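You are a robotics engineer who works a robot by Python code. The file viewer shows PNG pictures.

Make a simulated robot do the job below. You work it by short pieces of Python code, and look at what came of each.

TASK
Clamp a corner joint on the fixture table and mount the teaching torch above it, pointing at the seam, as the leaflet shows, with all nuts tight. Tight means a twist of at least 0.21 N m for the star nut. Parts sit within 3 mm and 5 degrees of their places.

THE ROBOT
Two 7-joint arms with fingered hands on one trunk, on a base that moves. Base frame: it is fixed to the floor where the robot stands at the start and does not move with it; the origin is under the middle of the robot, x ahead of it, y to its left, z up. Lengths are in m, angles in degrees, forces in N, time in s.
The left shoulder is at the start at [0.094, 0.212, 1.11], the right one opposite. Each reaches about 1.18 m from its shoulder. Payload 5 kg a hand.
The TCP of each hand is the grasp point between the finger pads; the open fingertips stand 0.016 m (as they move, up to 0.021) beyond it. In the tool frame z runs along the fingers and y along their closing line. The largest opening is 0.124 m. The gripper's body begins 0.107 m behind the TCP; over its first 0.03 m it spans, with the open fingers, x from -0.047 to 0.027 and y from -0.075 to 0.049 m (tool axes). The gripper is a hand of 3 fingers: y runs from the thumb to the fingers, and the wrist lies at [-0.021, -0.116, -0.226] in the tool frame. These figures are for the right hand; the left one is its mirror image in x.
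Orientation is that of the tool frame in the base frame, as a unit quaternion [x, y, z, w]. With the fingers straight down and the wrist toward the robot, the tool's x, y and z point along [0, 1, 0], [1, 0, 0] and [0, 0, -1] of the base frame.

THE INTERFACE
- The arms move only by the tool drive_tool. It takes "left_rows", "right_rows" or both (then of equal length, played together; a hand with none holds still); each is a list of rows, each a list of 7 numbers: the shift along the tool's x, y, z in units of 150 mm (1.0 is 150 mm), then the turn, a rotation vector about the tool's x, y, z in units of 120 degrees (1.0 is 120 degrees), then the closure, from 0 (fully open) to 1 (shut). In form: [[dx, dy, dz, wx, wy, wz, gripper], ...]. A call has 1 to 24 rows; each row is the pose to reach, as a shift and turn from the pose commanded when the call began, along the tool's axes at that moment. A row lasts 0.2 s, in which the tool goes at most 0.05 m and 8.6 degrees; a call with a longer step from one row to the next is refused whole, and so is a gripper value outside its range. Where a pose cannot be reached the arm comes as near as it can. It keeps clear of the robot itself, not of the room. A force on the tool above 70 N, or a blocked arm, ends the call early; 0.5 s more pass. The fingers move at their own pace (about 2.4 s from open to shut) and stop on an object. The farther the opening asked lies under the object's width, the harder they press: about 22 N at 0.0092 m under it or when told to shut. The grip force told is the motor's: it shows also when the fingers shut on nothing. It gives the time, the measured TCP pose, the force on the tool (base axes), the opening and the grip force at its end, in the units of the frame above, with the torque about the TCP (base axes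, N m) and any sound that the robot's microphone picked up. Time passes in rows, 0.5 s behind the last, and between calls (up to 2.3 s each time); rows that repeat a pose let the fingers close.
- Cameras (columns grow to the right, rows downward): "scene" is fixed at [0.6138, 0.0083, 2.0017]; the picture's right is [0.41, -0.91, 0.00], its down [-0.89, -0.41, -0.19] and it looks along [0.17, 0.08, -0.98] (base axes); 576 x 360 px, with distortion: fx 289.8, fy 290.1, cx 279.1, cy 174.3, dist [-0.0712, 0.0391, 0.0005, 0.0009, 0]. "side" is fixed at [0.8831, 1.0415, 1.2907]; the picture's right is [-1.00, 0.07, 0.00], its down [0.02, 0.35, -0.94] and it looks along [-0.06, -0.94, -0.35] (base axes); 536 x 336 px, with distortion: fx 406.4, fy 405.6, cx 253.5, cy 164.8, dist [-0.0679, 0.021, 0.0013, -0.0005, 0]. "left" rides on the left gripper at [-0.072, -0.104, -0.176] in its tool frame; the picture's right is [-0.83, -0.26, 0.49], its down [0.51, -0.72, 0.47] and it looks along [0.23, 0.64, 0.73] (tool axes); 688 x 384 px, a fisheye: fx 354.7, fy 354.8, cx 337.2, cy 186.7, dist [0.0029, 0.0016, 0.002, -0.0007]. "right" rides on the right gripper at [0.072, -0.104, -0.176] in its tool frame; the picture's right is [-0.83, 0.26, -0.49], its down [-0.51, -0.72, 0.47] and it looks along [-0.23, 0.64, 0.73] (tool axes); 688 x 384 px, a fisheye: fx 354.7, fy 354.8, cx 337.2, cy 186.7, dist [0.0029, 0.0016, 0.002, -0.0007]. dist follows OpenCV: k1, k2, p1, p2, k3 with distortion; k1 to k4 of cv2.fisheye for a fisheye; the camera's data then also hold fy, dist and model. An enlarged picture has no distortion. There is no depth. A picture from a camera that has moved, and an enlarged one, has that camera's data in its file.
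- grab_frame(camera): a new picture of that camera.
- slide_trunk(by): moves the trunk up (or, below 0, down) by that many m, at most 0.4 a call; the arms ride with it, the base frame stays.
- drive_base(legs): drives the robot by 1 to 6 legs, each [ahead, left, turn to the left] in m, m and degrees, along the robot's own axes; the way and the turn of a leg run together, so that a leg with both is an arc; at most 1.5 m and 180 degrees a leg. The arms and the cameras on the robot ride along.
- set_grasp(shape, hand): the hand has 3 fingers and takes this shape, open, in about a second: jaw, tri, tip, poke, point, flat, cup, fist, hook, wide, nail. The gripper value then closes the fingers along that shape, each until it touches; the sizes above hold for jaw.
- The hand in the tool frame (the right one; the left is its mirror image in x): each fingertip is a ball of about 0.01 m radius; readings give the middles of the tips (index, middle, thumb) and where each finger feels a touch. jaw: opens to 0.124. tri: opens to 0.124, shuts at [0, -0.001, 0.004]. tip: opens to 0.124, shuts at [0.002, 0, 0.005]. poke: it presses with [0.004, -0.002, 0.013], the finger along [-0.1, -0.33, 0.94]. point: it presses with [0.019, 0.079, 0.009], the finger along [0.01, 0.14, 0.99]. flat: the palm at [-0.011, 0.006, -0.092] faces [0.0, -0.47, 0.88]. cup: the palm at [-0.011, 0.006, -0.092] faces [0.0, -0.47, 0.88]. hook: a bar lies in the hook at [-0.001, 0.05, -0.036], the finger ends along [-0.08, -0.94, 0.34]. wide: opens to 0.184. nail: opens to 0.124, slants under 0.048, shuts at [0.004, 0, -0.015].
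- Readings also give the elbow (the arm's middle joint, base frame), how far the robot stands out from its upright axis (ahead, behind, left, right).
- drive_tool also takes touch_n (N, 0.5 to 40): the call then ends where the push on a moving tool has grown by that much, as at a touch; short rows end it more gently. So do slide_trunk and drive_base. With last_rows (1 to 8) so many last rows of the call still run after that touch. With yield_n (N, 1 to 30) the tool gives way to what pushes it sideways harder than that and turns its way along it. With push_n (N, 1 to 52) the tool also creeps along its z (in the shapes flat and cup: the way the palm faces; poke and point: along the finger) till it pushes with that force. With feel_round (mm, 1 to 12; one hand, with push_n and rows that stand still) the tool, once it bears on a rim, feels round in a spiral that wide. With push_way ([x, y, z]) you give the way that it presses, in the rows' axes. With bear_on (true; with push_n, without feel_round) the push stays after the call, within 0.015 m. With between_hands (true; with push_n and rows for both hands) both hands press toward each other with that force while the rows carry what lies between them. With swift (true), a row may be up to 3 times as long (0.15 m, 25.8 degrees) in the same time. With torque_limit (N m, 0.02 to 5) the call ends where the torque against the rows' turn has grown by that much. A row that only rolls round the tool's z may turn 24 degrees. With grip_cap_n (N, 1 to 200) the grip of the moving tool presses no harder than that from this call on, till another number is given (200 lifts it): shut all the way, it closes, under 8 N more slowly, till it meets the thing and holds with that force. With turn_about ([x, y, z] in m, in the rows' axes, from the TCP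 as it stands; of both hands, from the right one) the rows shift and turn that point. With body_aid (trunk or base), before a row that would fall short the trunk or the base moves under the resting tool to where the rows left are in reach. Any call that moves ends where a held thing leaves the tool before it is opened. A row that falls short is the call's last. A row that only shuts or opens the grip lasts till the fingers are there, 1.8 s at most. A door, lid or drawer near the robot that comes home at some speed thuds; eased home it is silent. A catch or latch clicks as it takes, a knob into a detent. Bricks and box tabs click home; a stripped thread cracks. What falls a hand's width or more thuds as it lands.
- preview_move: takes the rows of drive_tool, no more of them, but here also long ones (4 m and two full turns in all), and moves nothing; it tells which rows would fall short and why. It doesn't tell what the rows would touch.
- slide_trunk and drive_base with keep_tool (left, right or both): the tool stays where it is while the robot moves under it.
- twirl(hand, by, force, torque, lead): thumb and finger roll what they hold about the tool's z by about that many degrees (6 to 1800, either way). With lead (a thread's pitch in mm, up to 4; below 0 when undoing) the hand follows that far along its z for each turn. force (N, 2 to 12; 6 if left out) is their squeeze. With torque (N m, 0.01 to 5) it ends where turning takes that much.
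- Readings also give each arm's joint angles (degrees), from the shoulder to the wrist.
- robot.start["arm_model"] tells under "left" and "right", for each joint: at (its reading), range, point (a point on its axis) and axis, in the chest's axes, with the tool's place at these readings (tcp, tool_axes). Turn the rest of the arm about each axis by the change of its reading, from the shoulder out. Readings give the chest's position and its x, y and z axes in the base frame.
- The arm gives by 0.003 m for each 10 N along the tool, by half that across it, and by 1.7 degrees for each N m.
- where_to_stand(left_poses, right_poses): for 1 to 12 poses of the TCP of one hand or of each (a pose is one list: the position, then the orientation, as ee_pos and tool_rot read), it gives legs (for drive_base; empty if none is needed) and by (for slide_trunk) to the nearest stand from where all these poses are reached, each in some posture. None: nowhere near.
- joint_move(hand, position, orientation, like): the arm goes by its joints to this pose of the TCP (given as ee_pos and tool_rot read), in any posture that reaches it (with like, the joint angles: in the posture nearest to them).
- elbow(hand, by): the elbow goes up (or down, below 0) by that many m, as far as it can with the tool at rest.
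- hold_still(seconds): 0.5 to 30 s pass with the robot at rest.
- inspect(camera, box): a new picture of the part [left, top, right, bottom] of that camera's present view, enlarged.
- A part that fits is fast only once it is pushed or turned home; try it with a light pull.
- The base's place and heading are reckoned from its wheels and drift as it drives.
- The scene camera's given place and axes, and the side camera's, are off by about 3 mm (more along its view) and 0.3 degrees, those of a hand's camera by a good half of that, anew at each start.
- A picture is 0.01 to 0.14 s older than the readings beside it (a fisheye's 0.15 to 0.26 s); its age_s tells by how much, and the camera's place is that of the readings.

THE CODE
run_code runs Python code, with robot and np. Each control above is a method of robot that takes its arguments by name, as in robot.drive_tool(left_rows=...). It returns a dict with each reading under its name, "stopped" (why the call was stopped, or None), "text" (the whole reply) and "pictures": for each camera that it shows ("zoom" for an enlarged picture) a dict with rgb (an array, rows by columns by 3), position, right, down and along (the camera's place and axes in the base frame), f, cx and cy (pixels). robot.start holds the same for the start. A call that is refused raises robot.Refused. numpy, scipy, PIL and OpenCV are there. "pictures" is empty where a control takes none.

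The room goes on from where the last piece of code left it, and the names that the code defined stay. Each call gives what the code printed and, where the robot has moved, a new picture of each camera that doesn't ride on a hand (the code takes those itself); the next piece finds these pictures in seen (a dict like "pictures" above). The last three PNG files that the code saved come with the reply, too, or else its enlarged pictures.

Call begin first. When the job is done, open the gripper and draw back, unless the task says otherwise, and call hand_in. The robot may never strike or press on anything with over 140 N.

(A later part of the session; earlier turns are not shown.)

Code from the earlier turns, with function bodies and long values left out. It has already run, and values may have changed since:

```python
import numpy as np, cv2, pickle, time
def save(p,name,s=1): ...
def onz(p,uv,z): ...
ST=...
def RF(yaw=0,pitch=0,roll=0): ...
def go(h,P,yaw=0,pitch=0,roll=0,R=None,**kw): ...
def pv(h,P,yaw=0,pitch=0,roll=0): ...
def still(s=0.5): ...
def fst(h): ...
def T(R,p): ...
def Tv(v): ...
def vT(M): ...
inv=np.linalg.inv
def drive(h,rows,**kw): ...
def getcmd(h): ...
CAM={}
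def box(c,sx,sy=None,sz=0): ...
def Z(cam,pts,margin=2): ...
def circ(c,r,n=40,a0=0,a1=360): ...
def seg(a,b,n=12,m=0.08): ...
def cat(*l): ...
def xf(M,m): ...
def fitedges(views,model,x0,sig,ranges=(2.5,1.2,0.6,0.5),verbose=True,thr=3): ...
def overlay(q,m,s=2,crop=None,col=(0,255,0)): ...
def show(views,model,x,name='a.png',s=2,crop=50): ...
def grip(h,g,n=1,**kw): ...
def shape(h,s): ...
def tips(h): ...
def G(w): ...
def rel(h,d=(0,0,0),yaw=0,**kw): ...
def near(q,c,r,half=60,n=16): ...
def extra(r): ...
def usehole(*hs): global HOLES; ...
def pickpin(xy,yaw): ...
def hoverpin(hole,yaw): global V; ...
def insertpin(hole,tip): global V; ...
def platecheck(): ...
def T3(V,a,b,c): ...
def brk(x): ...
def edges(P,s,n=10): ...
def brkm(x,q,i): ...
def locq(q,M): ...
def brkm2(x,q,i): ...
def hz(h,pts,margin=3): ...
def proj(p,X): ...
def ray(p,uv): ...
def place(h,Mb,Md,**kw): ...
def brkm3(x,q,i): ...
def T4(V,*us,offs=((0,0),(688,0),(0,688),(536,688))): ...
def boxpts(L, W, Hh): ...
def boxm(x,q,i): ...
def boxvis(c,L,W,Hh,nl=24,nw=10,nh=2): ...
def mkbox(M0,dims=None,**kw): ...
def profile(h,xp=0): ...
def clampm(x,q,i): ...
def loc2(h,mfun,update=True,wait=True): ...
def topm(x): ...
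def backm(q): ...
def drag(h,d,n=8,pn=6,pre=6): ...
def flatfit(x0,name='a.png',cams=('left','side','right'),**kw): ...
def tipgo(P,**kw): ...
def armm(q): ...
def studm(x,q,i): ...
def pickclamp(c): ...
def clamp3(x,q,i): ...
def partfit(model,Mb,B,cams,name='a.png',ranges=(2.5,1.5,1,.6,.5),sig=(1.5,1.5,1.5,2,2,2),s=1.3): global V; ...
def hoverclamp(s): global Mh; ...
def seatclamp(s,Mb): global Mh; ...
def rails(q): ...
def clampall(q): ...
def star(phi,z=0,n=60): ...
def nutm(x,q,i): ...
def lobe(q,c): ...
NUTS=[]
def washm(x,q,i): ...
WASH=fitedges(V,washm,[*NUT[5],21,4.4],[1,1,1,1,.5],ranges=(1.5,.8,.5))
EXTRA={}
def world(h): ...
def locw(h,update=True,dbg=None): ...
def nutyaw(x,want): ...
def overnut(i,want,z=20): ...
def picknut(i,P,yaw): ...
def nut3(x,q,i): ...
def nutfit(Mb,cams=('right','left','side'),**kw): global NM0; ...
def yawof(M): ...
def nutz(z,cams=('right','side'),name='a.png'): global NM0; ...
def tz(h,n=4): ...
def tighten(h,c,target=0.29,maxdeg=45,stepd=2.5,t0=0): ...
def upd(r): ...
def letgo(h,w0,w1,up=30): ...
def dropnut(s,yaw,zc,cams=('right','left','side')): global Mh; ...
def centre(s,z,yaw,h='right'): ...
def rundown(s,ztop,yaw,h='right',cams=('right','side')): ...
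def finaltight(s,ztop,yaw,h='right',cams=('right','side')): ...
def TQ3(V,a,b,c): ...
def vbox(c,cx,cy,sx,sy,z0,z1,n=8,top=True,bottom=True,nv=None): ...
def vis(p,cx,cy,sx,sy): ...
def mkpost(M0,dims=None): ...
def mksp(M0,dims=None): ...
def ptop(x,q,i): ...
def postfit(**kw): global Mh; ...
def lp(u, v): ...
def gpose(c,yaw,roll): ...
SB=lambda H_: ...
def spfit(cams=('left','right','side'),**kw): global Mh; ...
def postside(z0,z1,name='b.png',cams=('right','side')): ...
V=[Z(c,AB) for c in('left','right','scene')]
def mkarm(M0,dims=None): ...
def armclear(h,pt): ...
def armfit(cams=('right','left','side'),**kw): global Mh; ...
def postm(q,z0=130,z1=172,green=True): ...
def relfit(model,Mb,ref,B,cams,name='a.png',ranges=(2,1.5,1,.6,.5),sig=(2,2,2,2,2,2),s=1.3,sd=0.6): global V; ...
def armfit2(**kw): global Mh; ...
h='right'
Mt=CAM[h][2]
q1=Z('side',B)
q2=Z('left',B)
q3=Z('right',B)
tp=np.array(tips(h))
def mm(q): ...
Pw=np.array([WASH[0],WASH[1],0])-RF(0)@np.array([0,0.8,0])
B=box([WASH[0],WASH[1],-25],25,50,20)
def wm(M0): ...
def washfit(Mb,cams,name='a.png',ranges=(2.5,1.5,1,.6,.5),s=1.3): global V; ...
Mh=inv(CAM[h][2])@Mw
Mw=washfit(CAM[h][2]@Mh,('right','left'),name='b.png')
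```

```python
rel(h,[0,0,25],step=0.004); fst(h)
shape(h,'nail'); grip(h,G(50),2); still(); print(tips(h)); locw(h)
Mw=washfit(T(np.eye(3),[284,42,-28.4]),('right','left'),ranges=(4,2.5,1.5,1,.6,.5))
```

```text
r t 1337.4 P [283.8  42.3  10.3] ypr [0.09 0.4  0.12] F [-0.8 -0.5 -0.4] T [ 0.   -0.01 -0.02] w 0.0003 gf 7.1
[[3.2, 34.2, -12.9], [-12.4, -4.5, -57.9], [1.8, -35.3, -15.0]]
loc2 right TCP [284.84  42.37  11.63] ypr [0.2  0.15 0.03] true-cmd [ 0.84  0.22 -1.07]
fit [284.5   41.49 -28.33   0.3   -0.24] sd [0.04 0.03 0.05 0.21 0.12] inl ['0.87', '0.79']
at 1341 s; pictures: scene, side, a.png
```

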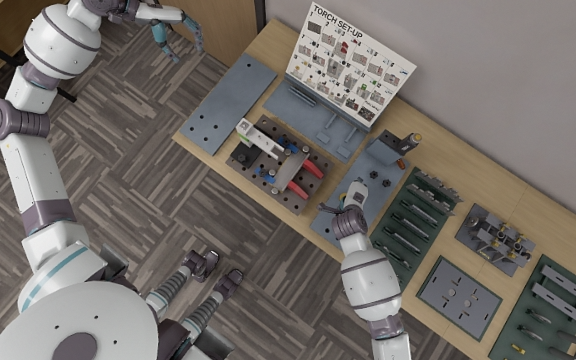

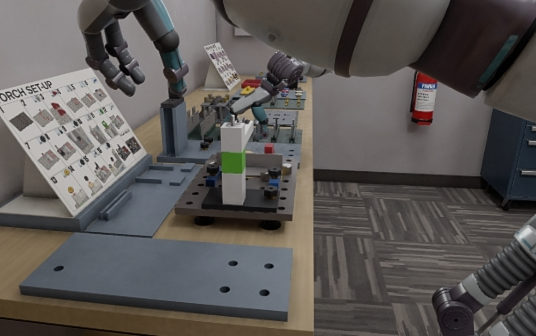

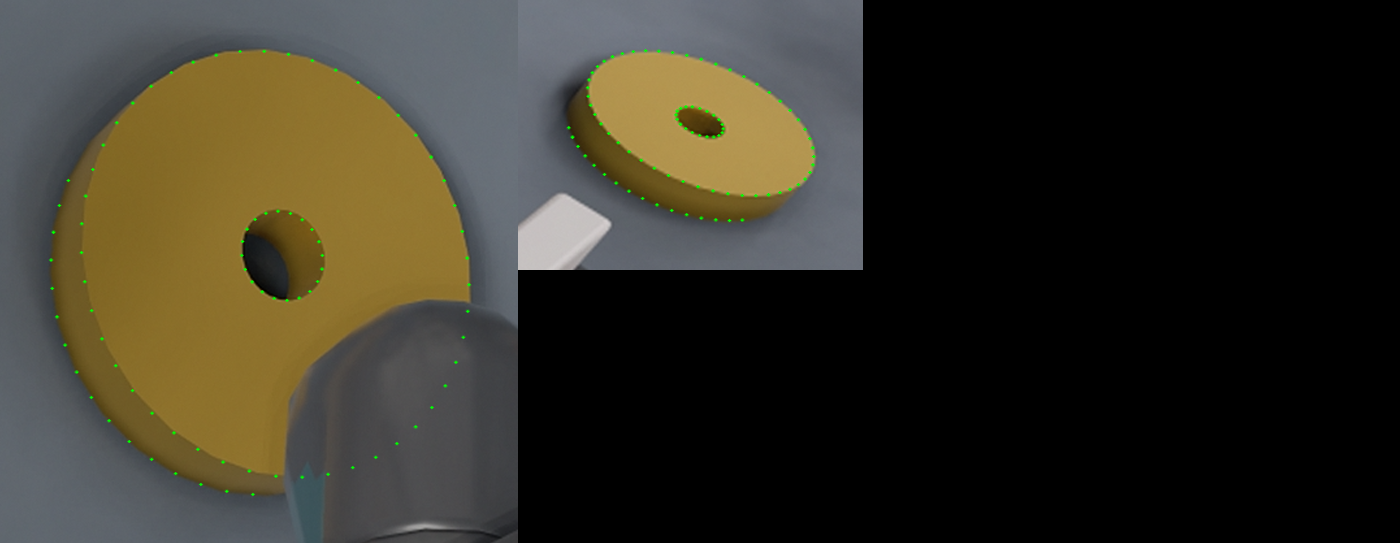

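```python
grip(h,G(47),2); still(); print(tips(h))
WC=Mw[:3,3].copy()
Pw=np.array([WC[0],WC[1],0])-RF(0)@np.array([3.2,-0.6,0])
go(h,Pw+[0,0,-15],0,step=0.006); locw(h); go(h,Pw+[0,0,-28],0,step=0.002,touch_n=2.5); locw(h)
r=go(h,Pw+[0,0,-41],0,step=0.0007,touch_n=3); still(); fst(h); locw(h,update=False); print(tips(h),ST.get('right_touch'))
B=box([WC[0],WC[1],-25],25,50,20)
save(Z('left',B),'a.png',1.5)
r=drive(h,[[0,0,0,0,0,0,G(47)]]*2+[[0,0,0,0,0,0,1]]*5,push_n=3,grip_cap_n=5); fst(h); print(tips(h),ST.get('right_touch'))
locw(h); save(Z('left',B),'b.png',2)
Mw=washfit(Mw,('right','left'),name='c.png'); Mh=inv(CAM[h][2])@Mw; print(np.round(Mh[:3,3],2))
```

```text
[[3.0, 33.7, -14.5], [-13.3, -3.4, -56.6], [2.8, -33.7, -16.2]]
loc2 right TCP [287.03  42.1  -14.57] ypr [0.2  0.19 0.11] true-cmd [-0.67  0.01  0.43]
loc2 right TCP [288.18  41.85 -27.44] ypr [-0.07  0.03 -0.07] true-cmd [ 0.48 -0.24  0.56]
r t 1351.9 P [286.7  42.3 -39.3] ypr [-0.16  0.41 -0.04] F [-0.6  0.6  2.6] T [ 0.11  0.01 -0.02] w 0.0463 gf 0.1
loc2 right TCP [287.14  42.34 -39.74] ypr [-0.05  0.23 -0.1 ] true-cmd [-0.56  0.25  1.26]
[[3.0, 33.7, -14.5], [-13.3, -3.4, -56.6], [2.8, -33.7, -16.2]] [[0.0081, 0.0295, -0.0036], None, None]
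r t 1354.8 P [286.8  43.  -40.8] ypr [-0.07  0.32  0.03] F [ 0.9 -0.2  4. ] T [ 0.02 -0.01  0.01] w 0.0365 gf 4.6
[[4.3, 27.6, -15.1], [-13.4, -2.8, -68.6], [2.5, -28.7, -16.0]] [[0.0052, 0.0212, -0.0113], None, [0.003, -0.0209, -0.0136]]
loc2 right TCP [287.28  41.92 -40.69] ypr [-0.04  0.15 -0.03] true-cmd [ 0.43 -1.05  0.06]
fit [284.24  42.02 -28.44   0.06  -0.12] sd [0.04 0.03 0.04 0.15 0.1 ] inl ['0.71', '0.89']
[  3.03   0.13 -12.26]
at 1355 s; pictures: scene, side, a.png, b.png, c.png
```

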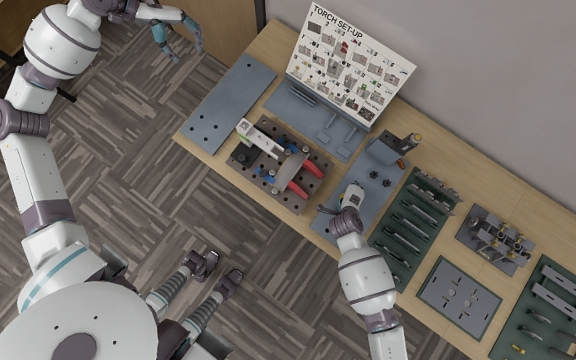

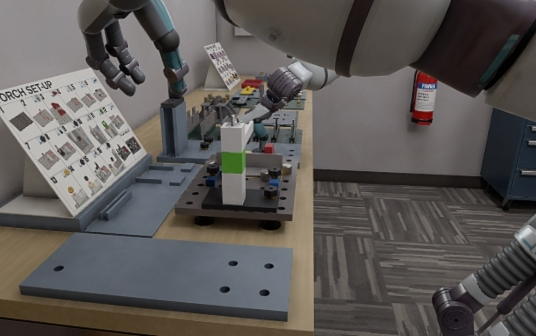

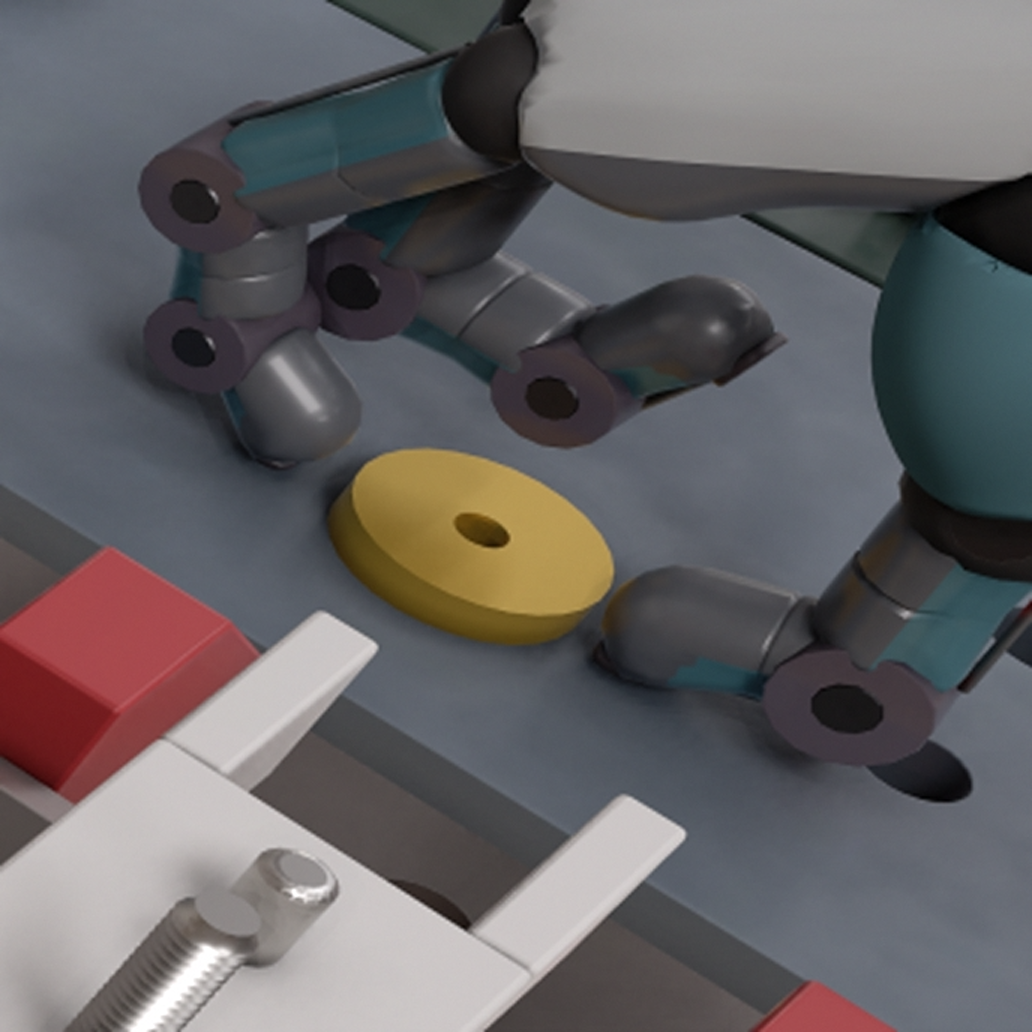

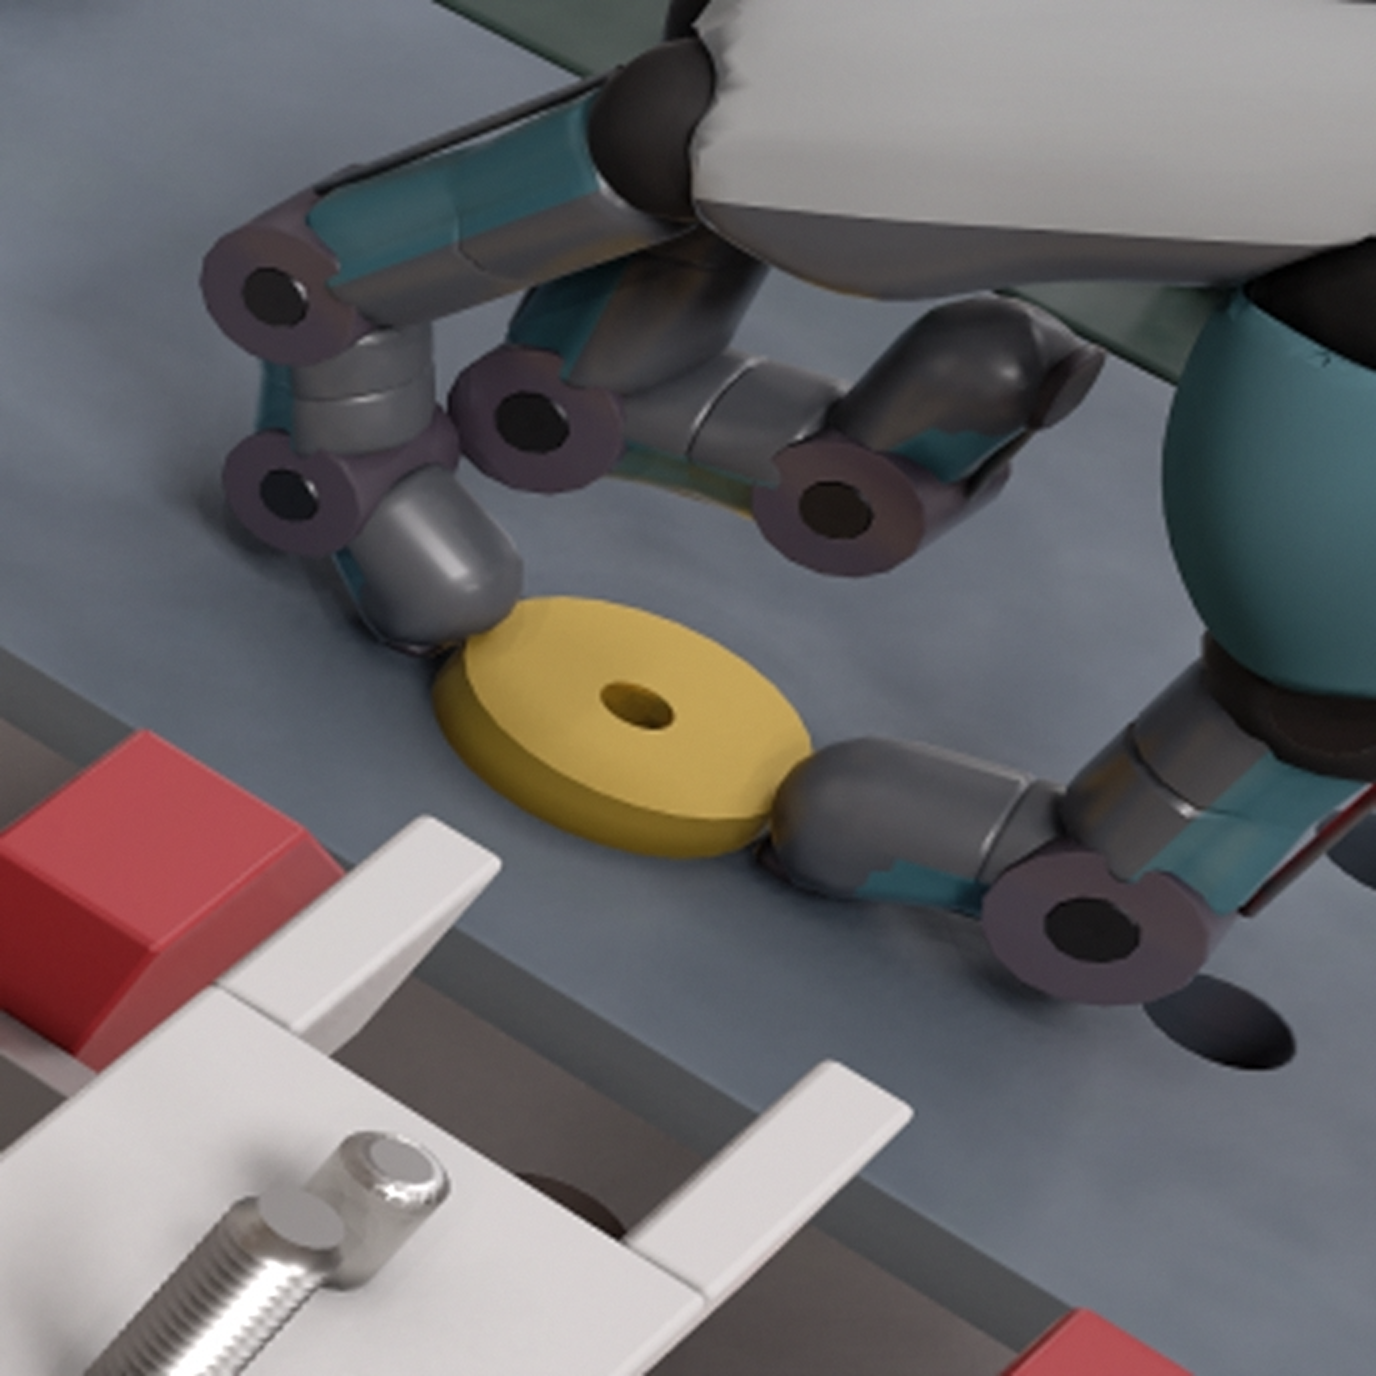

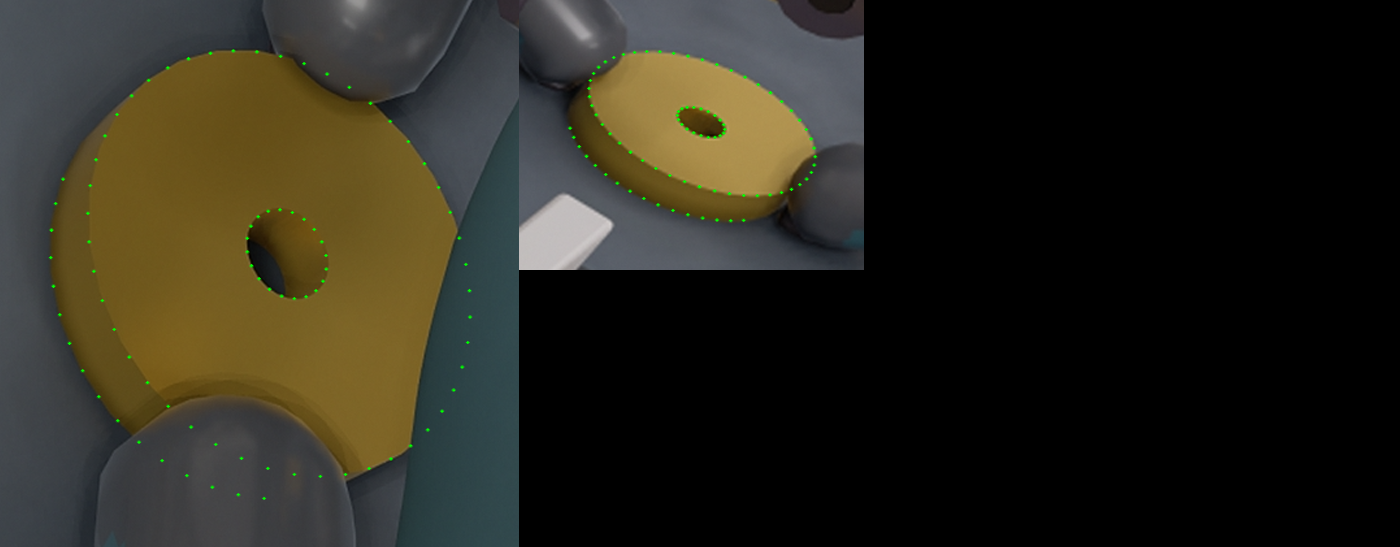

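```python
r=rel(h,[0,0,11],step=0.004); still(1); fst(h); print(tips(h),ST.get('right_touch')); locw(h)
for k in range(2):
    Mw=washfit(CAM[h][2]@Mh,('right','left'),name='b.png'); M2=inv(CAM[h][2])@Mw; print(np.round(M2[:3,3],2),np.round(Mh[:3,3],2))
    if k==0: still(8); fst(h); print(tips(h),ST.get('right_touch')); locw(h)
save(Z('left',box(Mw[:3,3],25,50,20)),'a.png',2)
```

```text
r t 1357.4 P [287.4  43.4 -29.3] ypr [-0.16  0.16  0.02] F [-0.3 -0.2 -1.3] T [ 0.02 -0.01 -0.03] w 0.0343 gf 2.9
[[4.0, 26.3, -15.0], [-12.9, -4.0, -65.0], [2.8, -27.8, -15.9]] [[0.0043, 0.0204, -0.006], None, [0.0042, -0.0209, -0.0061]]
loc2 right TCP [287.65  42.86 -30.48] ypr [-0.08  0.03 -0.12] true-cmd [ 0.38  0.94 -0.78]
fit [283.09  41.62 -20.12  -2.99   0.91] sd [0.07 0.06 0.1  0.27 0.26] inl ['0.71', '0.11']
[  4.54  -1.24 -10.37] [  3.03   0.13 -12.26]
r t 1365.9 P [287.4  43.4 -29.3] ypr [-0.16  0.16  0.02] F [ 0.5 -0.2 -0.8] T [ 0.02 -0.04  0.  ] w 0.0343 gf 3.3
[[4.0, 26.3, -15.0], [-12.9, -4.0, -65.0], [2.8, -27.8, -15.9]] [[0.0035, 0.021, -0.0066], None, [0.0043, -0.0207, -0.0059]]
loc2 right TCP [287.7   42.85 -30.46] ypr [-0.08  0.02 -0.14] true-cmd [ 0.05 -0.01  0.01]
fit [283.23  41.9  -20.5   -2.75   0.9 ] sd [0.08 0.07 0.12 0.26 0.31] inl ['0.74', '0.07']
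[ 4.45 -0.96 -9.98] [  3.03   0.13 -12.26]
at 1366 s; pictures: scene, side, b.png, a.png
```

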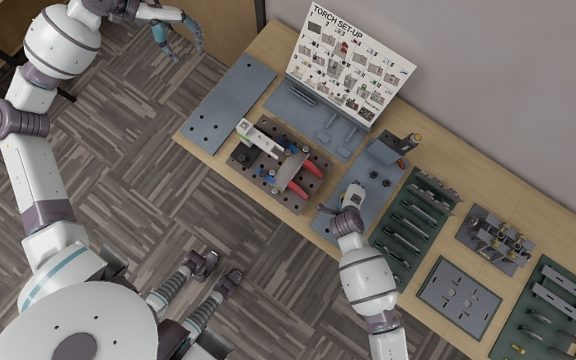

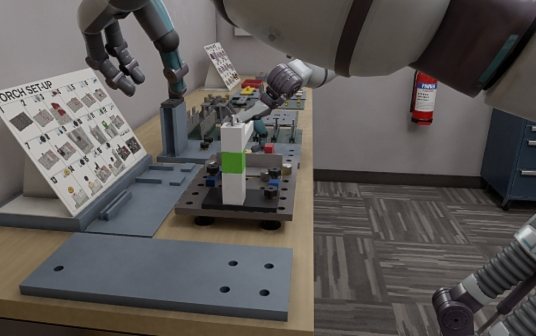

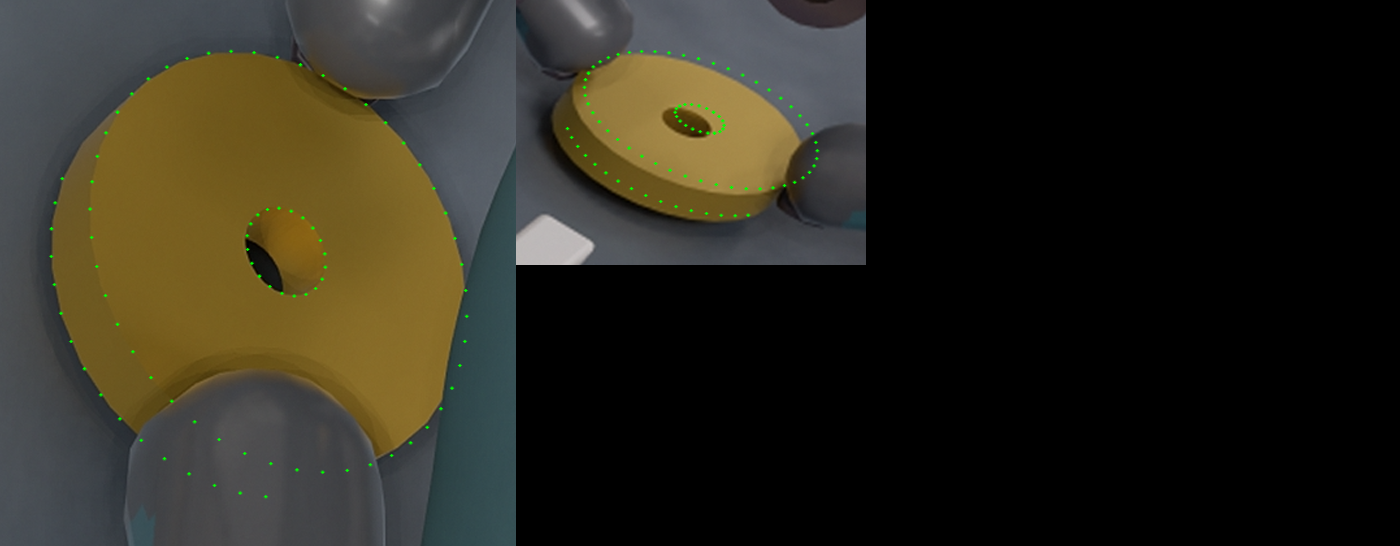

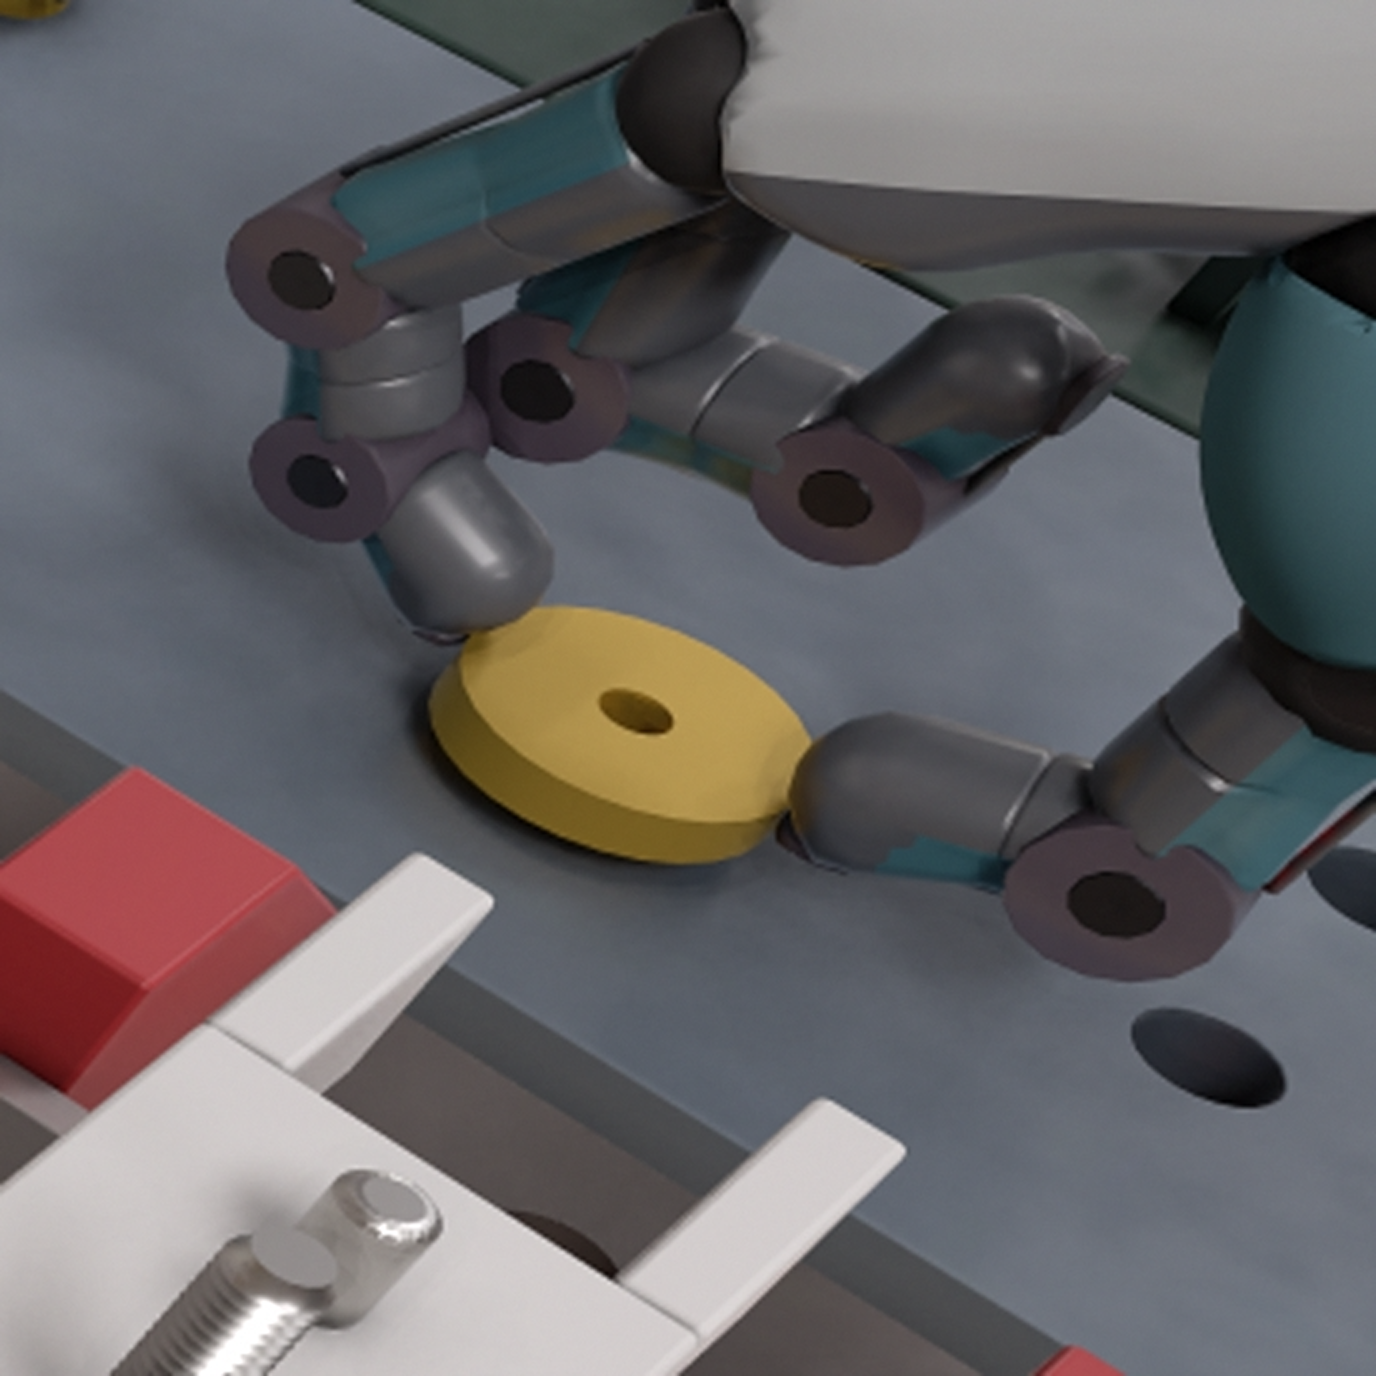

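```python
Mw=washfit(CAM[h][2]@T(np.eye(3),[4,0,-7.5])@T(Mh[:3,:3],[0,0,0]),('right','left'),name='a.png',ranges=(4,2.5,1.5,1,.6,.5)); Mh=inv(CAM[h][2])@Mw; print(np.round(Mh[:3,3],2))
B=box([330,270,60],110,60,110)
qL=Z('left',B); qS=Z('scene',B); save(qL,'b.png',1.5); save(qS,'c.png',2)
```

```text
fit [284.29  43.64 -23.52  -1.    -0.2 ] sd [0.05 0.04 0.05 0.17 0.13] inl ['0.76', '0.67']
[ 3.39  0.78 -6.95]
at 1366 s; pictures: a.png, b.png, c.png
```

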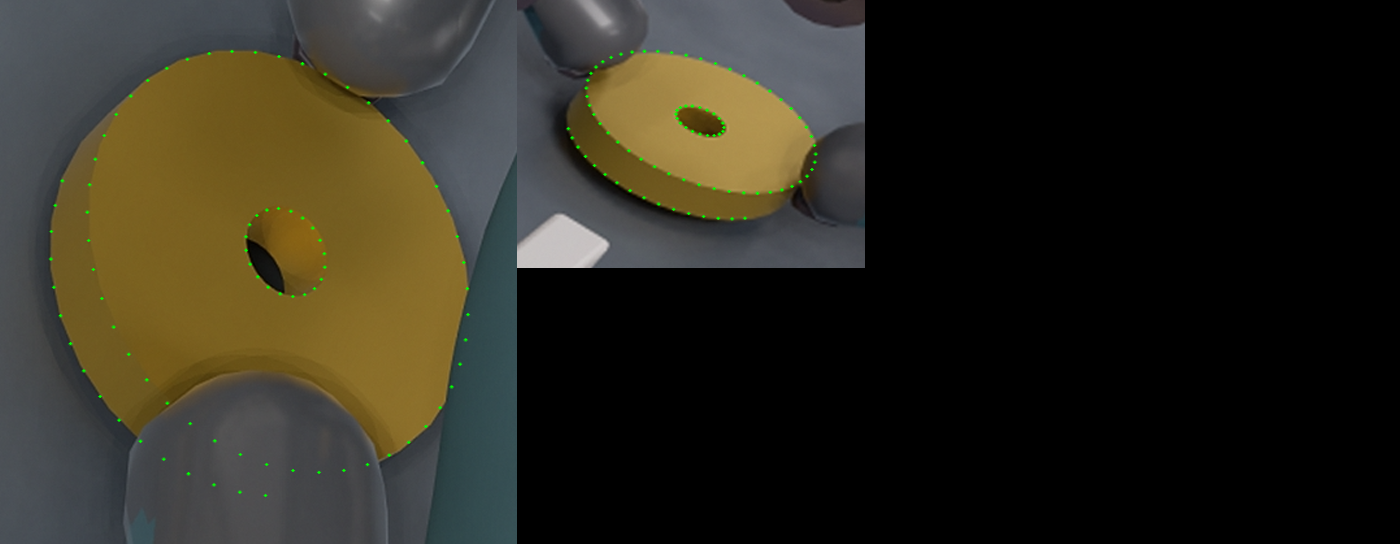

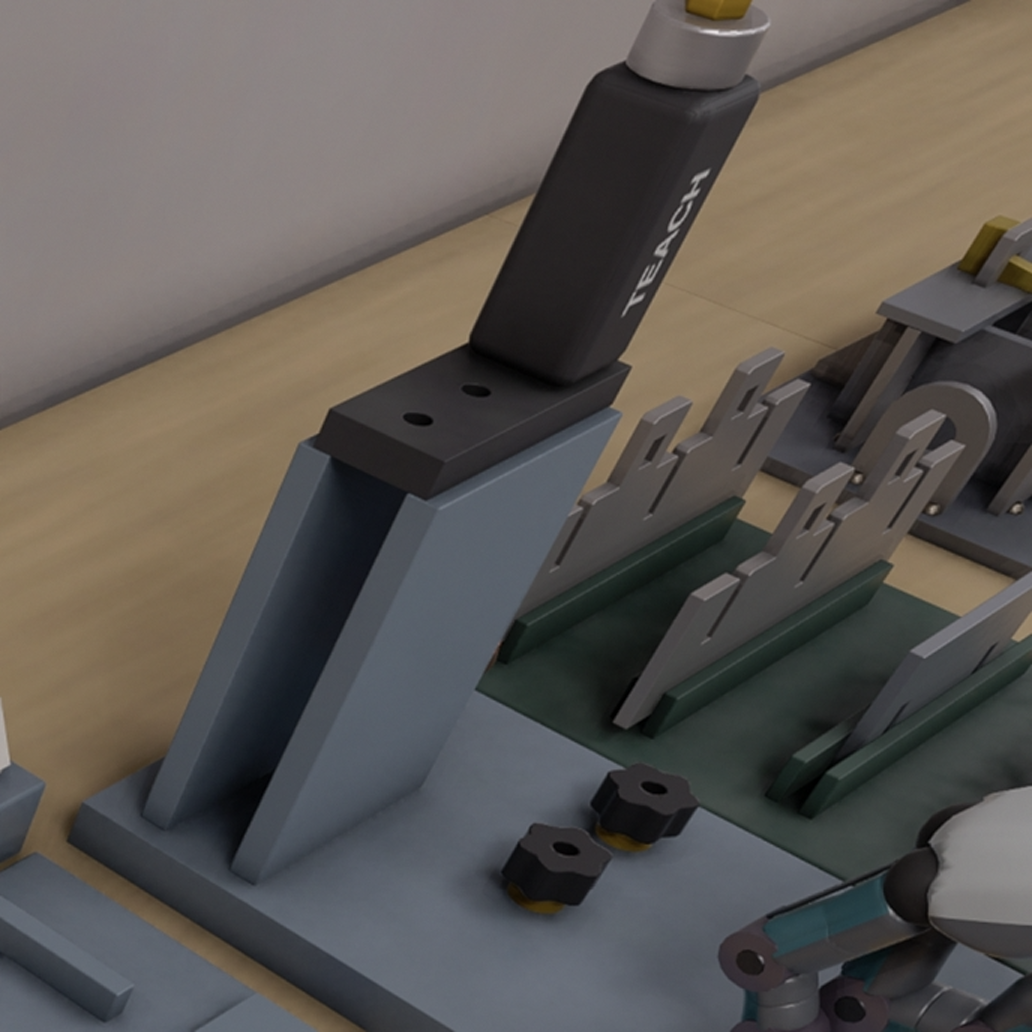

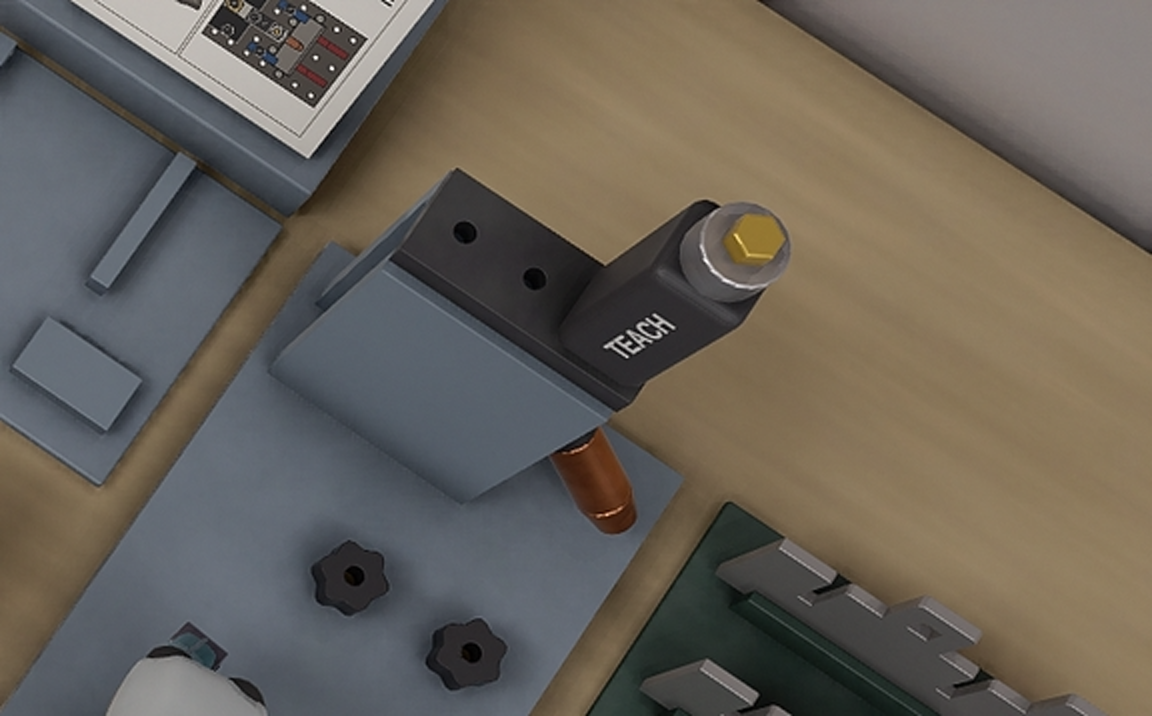

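```python
print(onz(qS,np.array([[270,372],[465,502],[318,303]])/2,-36)); print(onz(qL,np.array([[255,884],[420,787],[163,828]])/1.5,-36))
print(onz(qS,np.array([[50,318],[142,378],[110,424],[13,362]])/2,-40))
for yaw in (40,60): print(pv(h,[325,185,-5],yaw))
```

```text
[[247.1809 250.2076 -36.    ]
 [351.1208 251.1715 -36.    ]
 [247.1625 290.5674 -36.    ]]
[[246.2246 249.6052 -36.    ]
 [348.5061 248.9411 -36.    ]
 [246.1695 290.6827 -36.    ]]
[[152.1577 213.824  -40.    ]
 [201.8951 214.9812 -40.    ]
 [202.0648 188.3542 -40.    ]
 [150.1276 186.5194 -40.    ]]
every row is in reach
right fingertips at the last pose, as now bent (base frame): [[0.981, -0.226, 0.914], [0.962, -0.255, 0.964], [0.933, -0.253, 0.915]]
every row is in reach
right fingertips at the last pose, as now bent (base frame): [[0.974, -0.219, 0.914], [0.966, -0.254, 0.964], [0.938, -0.261, 0.915]]
at 1366 s; pictures: scene, side
```

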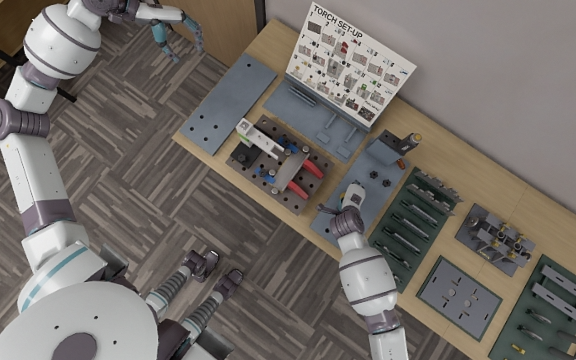

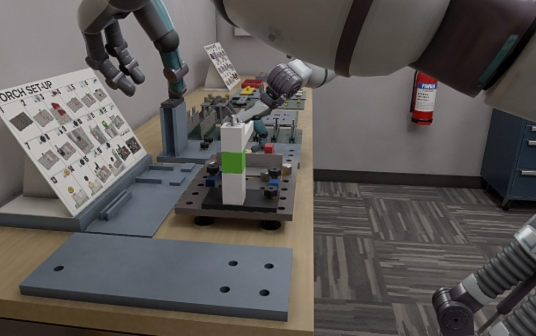

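```python
N4=NUTS[4][:3]
r=go(h,[388,95,-29],0,step=0.005); fst(h); print(ST.get('right_touch'))
if not r['stopped']:
    locw(h,dbg='b.png')
    r=rel(h,[0,0,23],step=0.003); fst(h)
if not r['stopped']:
    Mw=getcmd(h)@Mh; d=N4[:2]-Mw[:2,3]
    r=rel(h,[d[0],d[1],0],step=0.004); still(); fst(h); print(ST.get('right_touch'))
    locw(h,dbg='c.png')
    Mw=washfit(CAM[h][2]@Mh,('right','left'),name='a.png'); Mh=inv(CAM[h][2])@Mw; print(np.round(Mh[:3,3],2),N4)
```

```text
r t 1371.4 P [387.7  94.8 -30.3] ypr [-0.16  0.16  0.02] F [-0.4  0.4 -0.2] T [ 0.02 -0.01  0.03] w 0.0335 gf 4.6
[[0.0034, 0.021, -0.0059], None, [0.003, -0.021, -0.0065]]
loc2 right TCP [387.54  94.09 -29.95] ypr [-0.19  0.19 -0.  ] true-cmd [-0.46 -0.91 -0.95]
r t 1373.8 P [388.   95.1  -6.2] ypr [-0.07  0.18 -0.15] F [ 0.2 -0.5 -1.6] T [0.05 0.03 0.02] w 0.0335 gf 5.2
r t 1379.6 P [389.4 184.9  -6.4] ypr [-0.16  0.16  0.02] F [ 1.5 -0.1 -0.8] T [0.03 0.02 0.  ] w 0.0335 gf 4.8
[[0.0036, 0.0201, -0.006], None, [0.0042, -0.0208, -0.0061]]
loc2 right TCP [388.81 184.45  -4.73] ypr [-0.09  0.29  0.11] true-cmd [ 0.08 -1.35  2.22]
fit [385.86 186.52  -0.32  -0.81   0.09] sd [0.06 0.05 0.05 0.17 0.13] inl ['0.57', '0.90']
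[ 2.96  2.08 -4.4 ] [385.3383 186.5739 -14.1   ]
at 1380 s; pictures: scene, side, b.png, c.png, a.png
```

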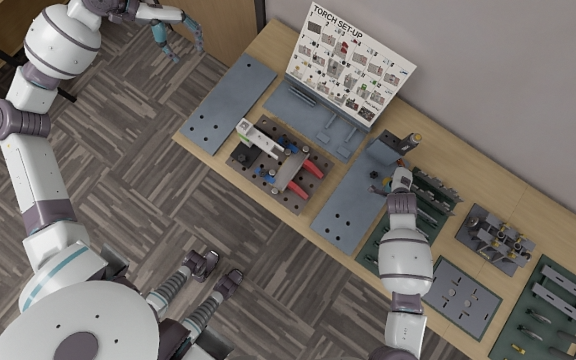

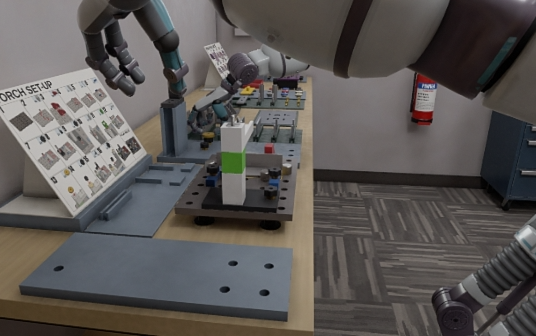

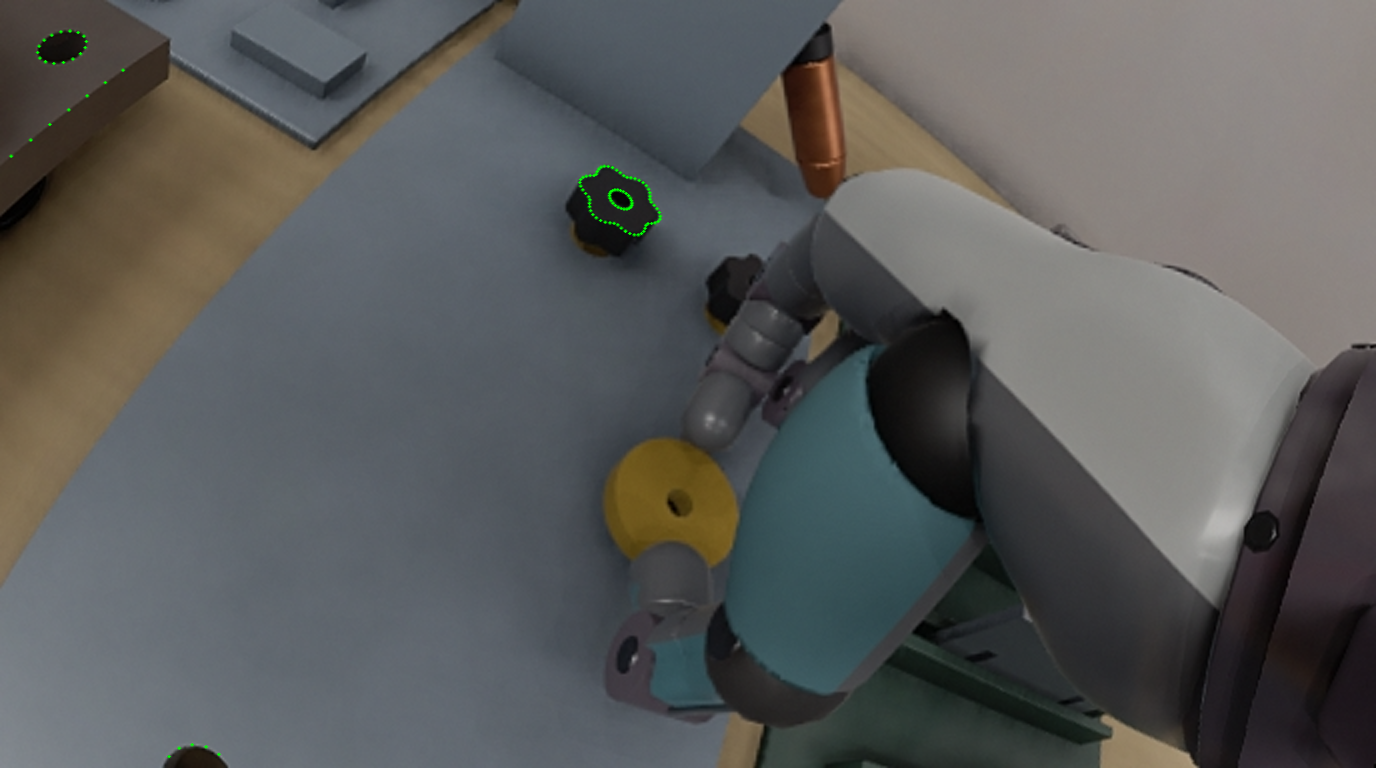

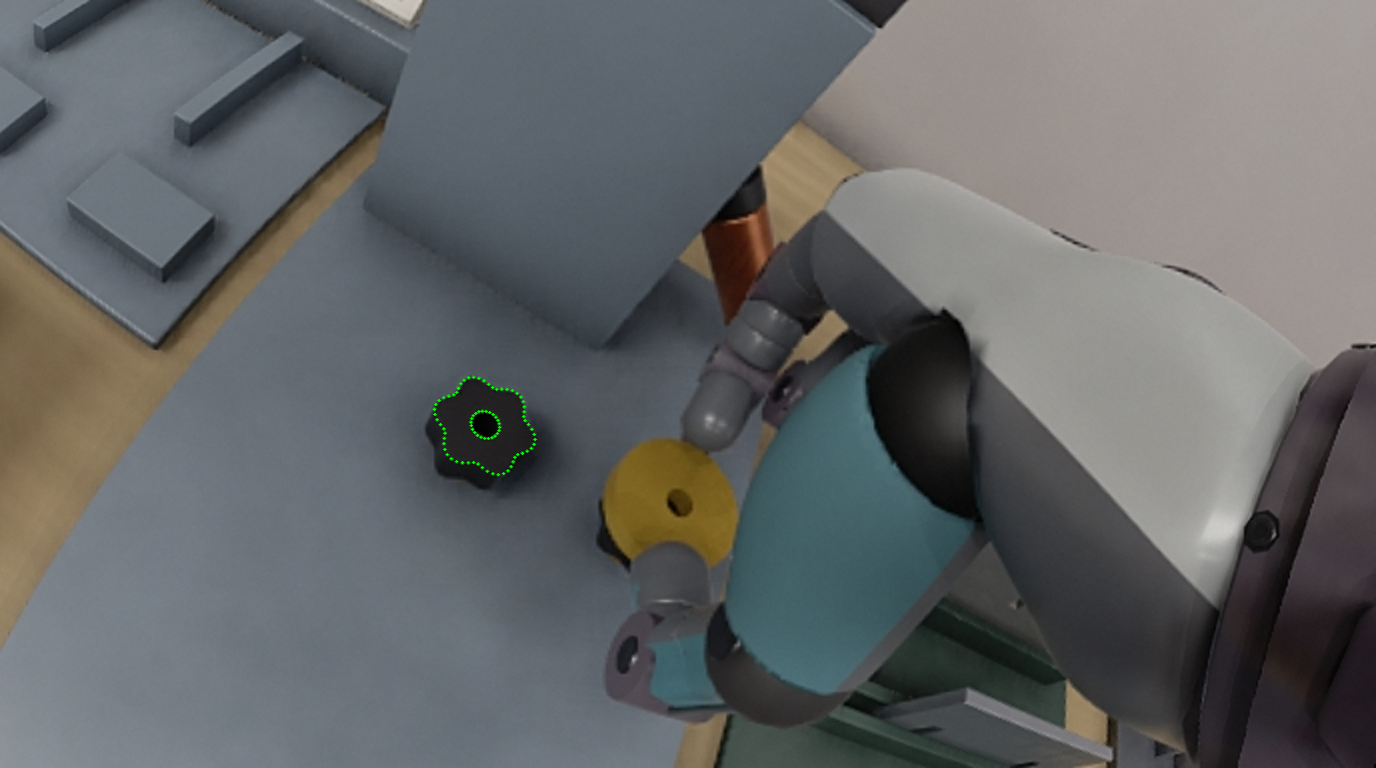

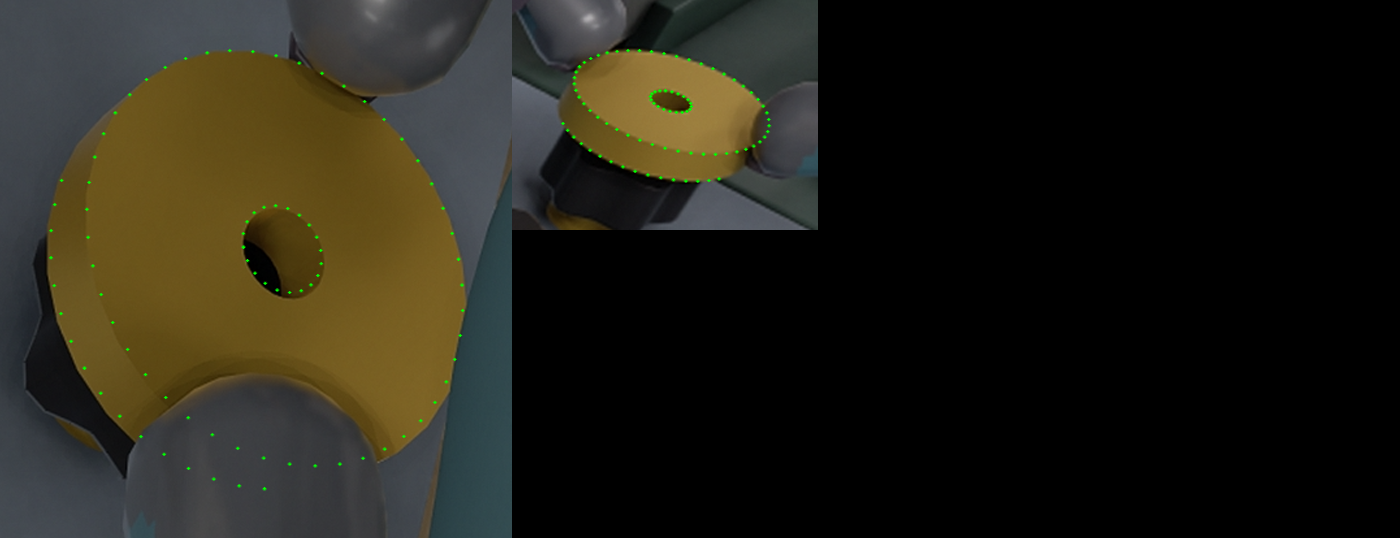

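```python
rel(h,[-0.4,0,-3],step=0.001)
r=rel(h,[0,0,-4],step=0.0005,touch_n=1.5); still(); fst(h)
drive(h,[[0,0,0,0,0,0,G(w)] for w in (32,36,39,42,45,47)]); still(); fst(h)
rel(h,[0,0,12],step=0.003); rel(h,[0,-70,40],step=0.012); fst(h)
EXTRA.pop('nut4')
EXTRA['stand']=cat(seg([250,250,-36],[347,250,-36],16),seg([350.3,250.3,-30],[350.3,250.3,100],14))
shape(h,'tri'); grip(h,G(52),2); locw(h,dbg='b.png')
Mw=washfit(T(np.eye(3),N4+[0,0,7.8]),('right','left','scene'),name='a.png')
```

```text
STOP stopped in row 9 (right hand): the force on the tool changed by as much as was asked; the commanded pose now lies on the row's line, as far along as the tool got
r t 1384.1 P [387.4 186.8 -13.9] ypr [-0.16  0.16  0.02] F [-0.4  0.1 -0.7] T [-0.01  0.02 -0.04] w 0.0335 gf 5.6
r t 1386.5 P [387.2 186.7 -14. ] ypr [-0.16  0.16  0.02] F [0.2 0.5 0.4] T [0.   0.   0.01] w 0.0466 gf 0.0
r t 1389.7 P [387.5 115.8  38.2] ypr [0.   0.06 0.25] F [ 0.7  0.1 -0.1] T [0.02 0.05 0.01] w 0.0467 gf 0.0
loc2 right TCP [387.73 114.66  39.07] ypr [-0.35  0.37  0.05] true-cmd [ 0.69 -2.09  0.93]
fit [384.26 186.35  -6.54   0.5   -0.32] sd [0.04 0.04 0.04 0.13 0.11] inl ['0.70', '0.94', '0.31']
at 1393 s; pictures: scene, side, b.png, a.png
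```

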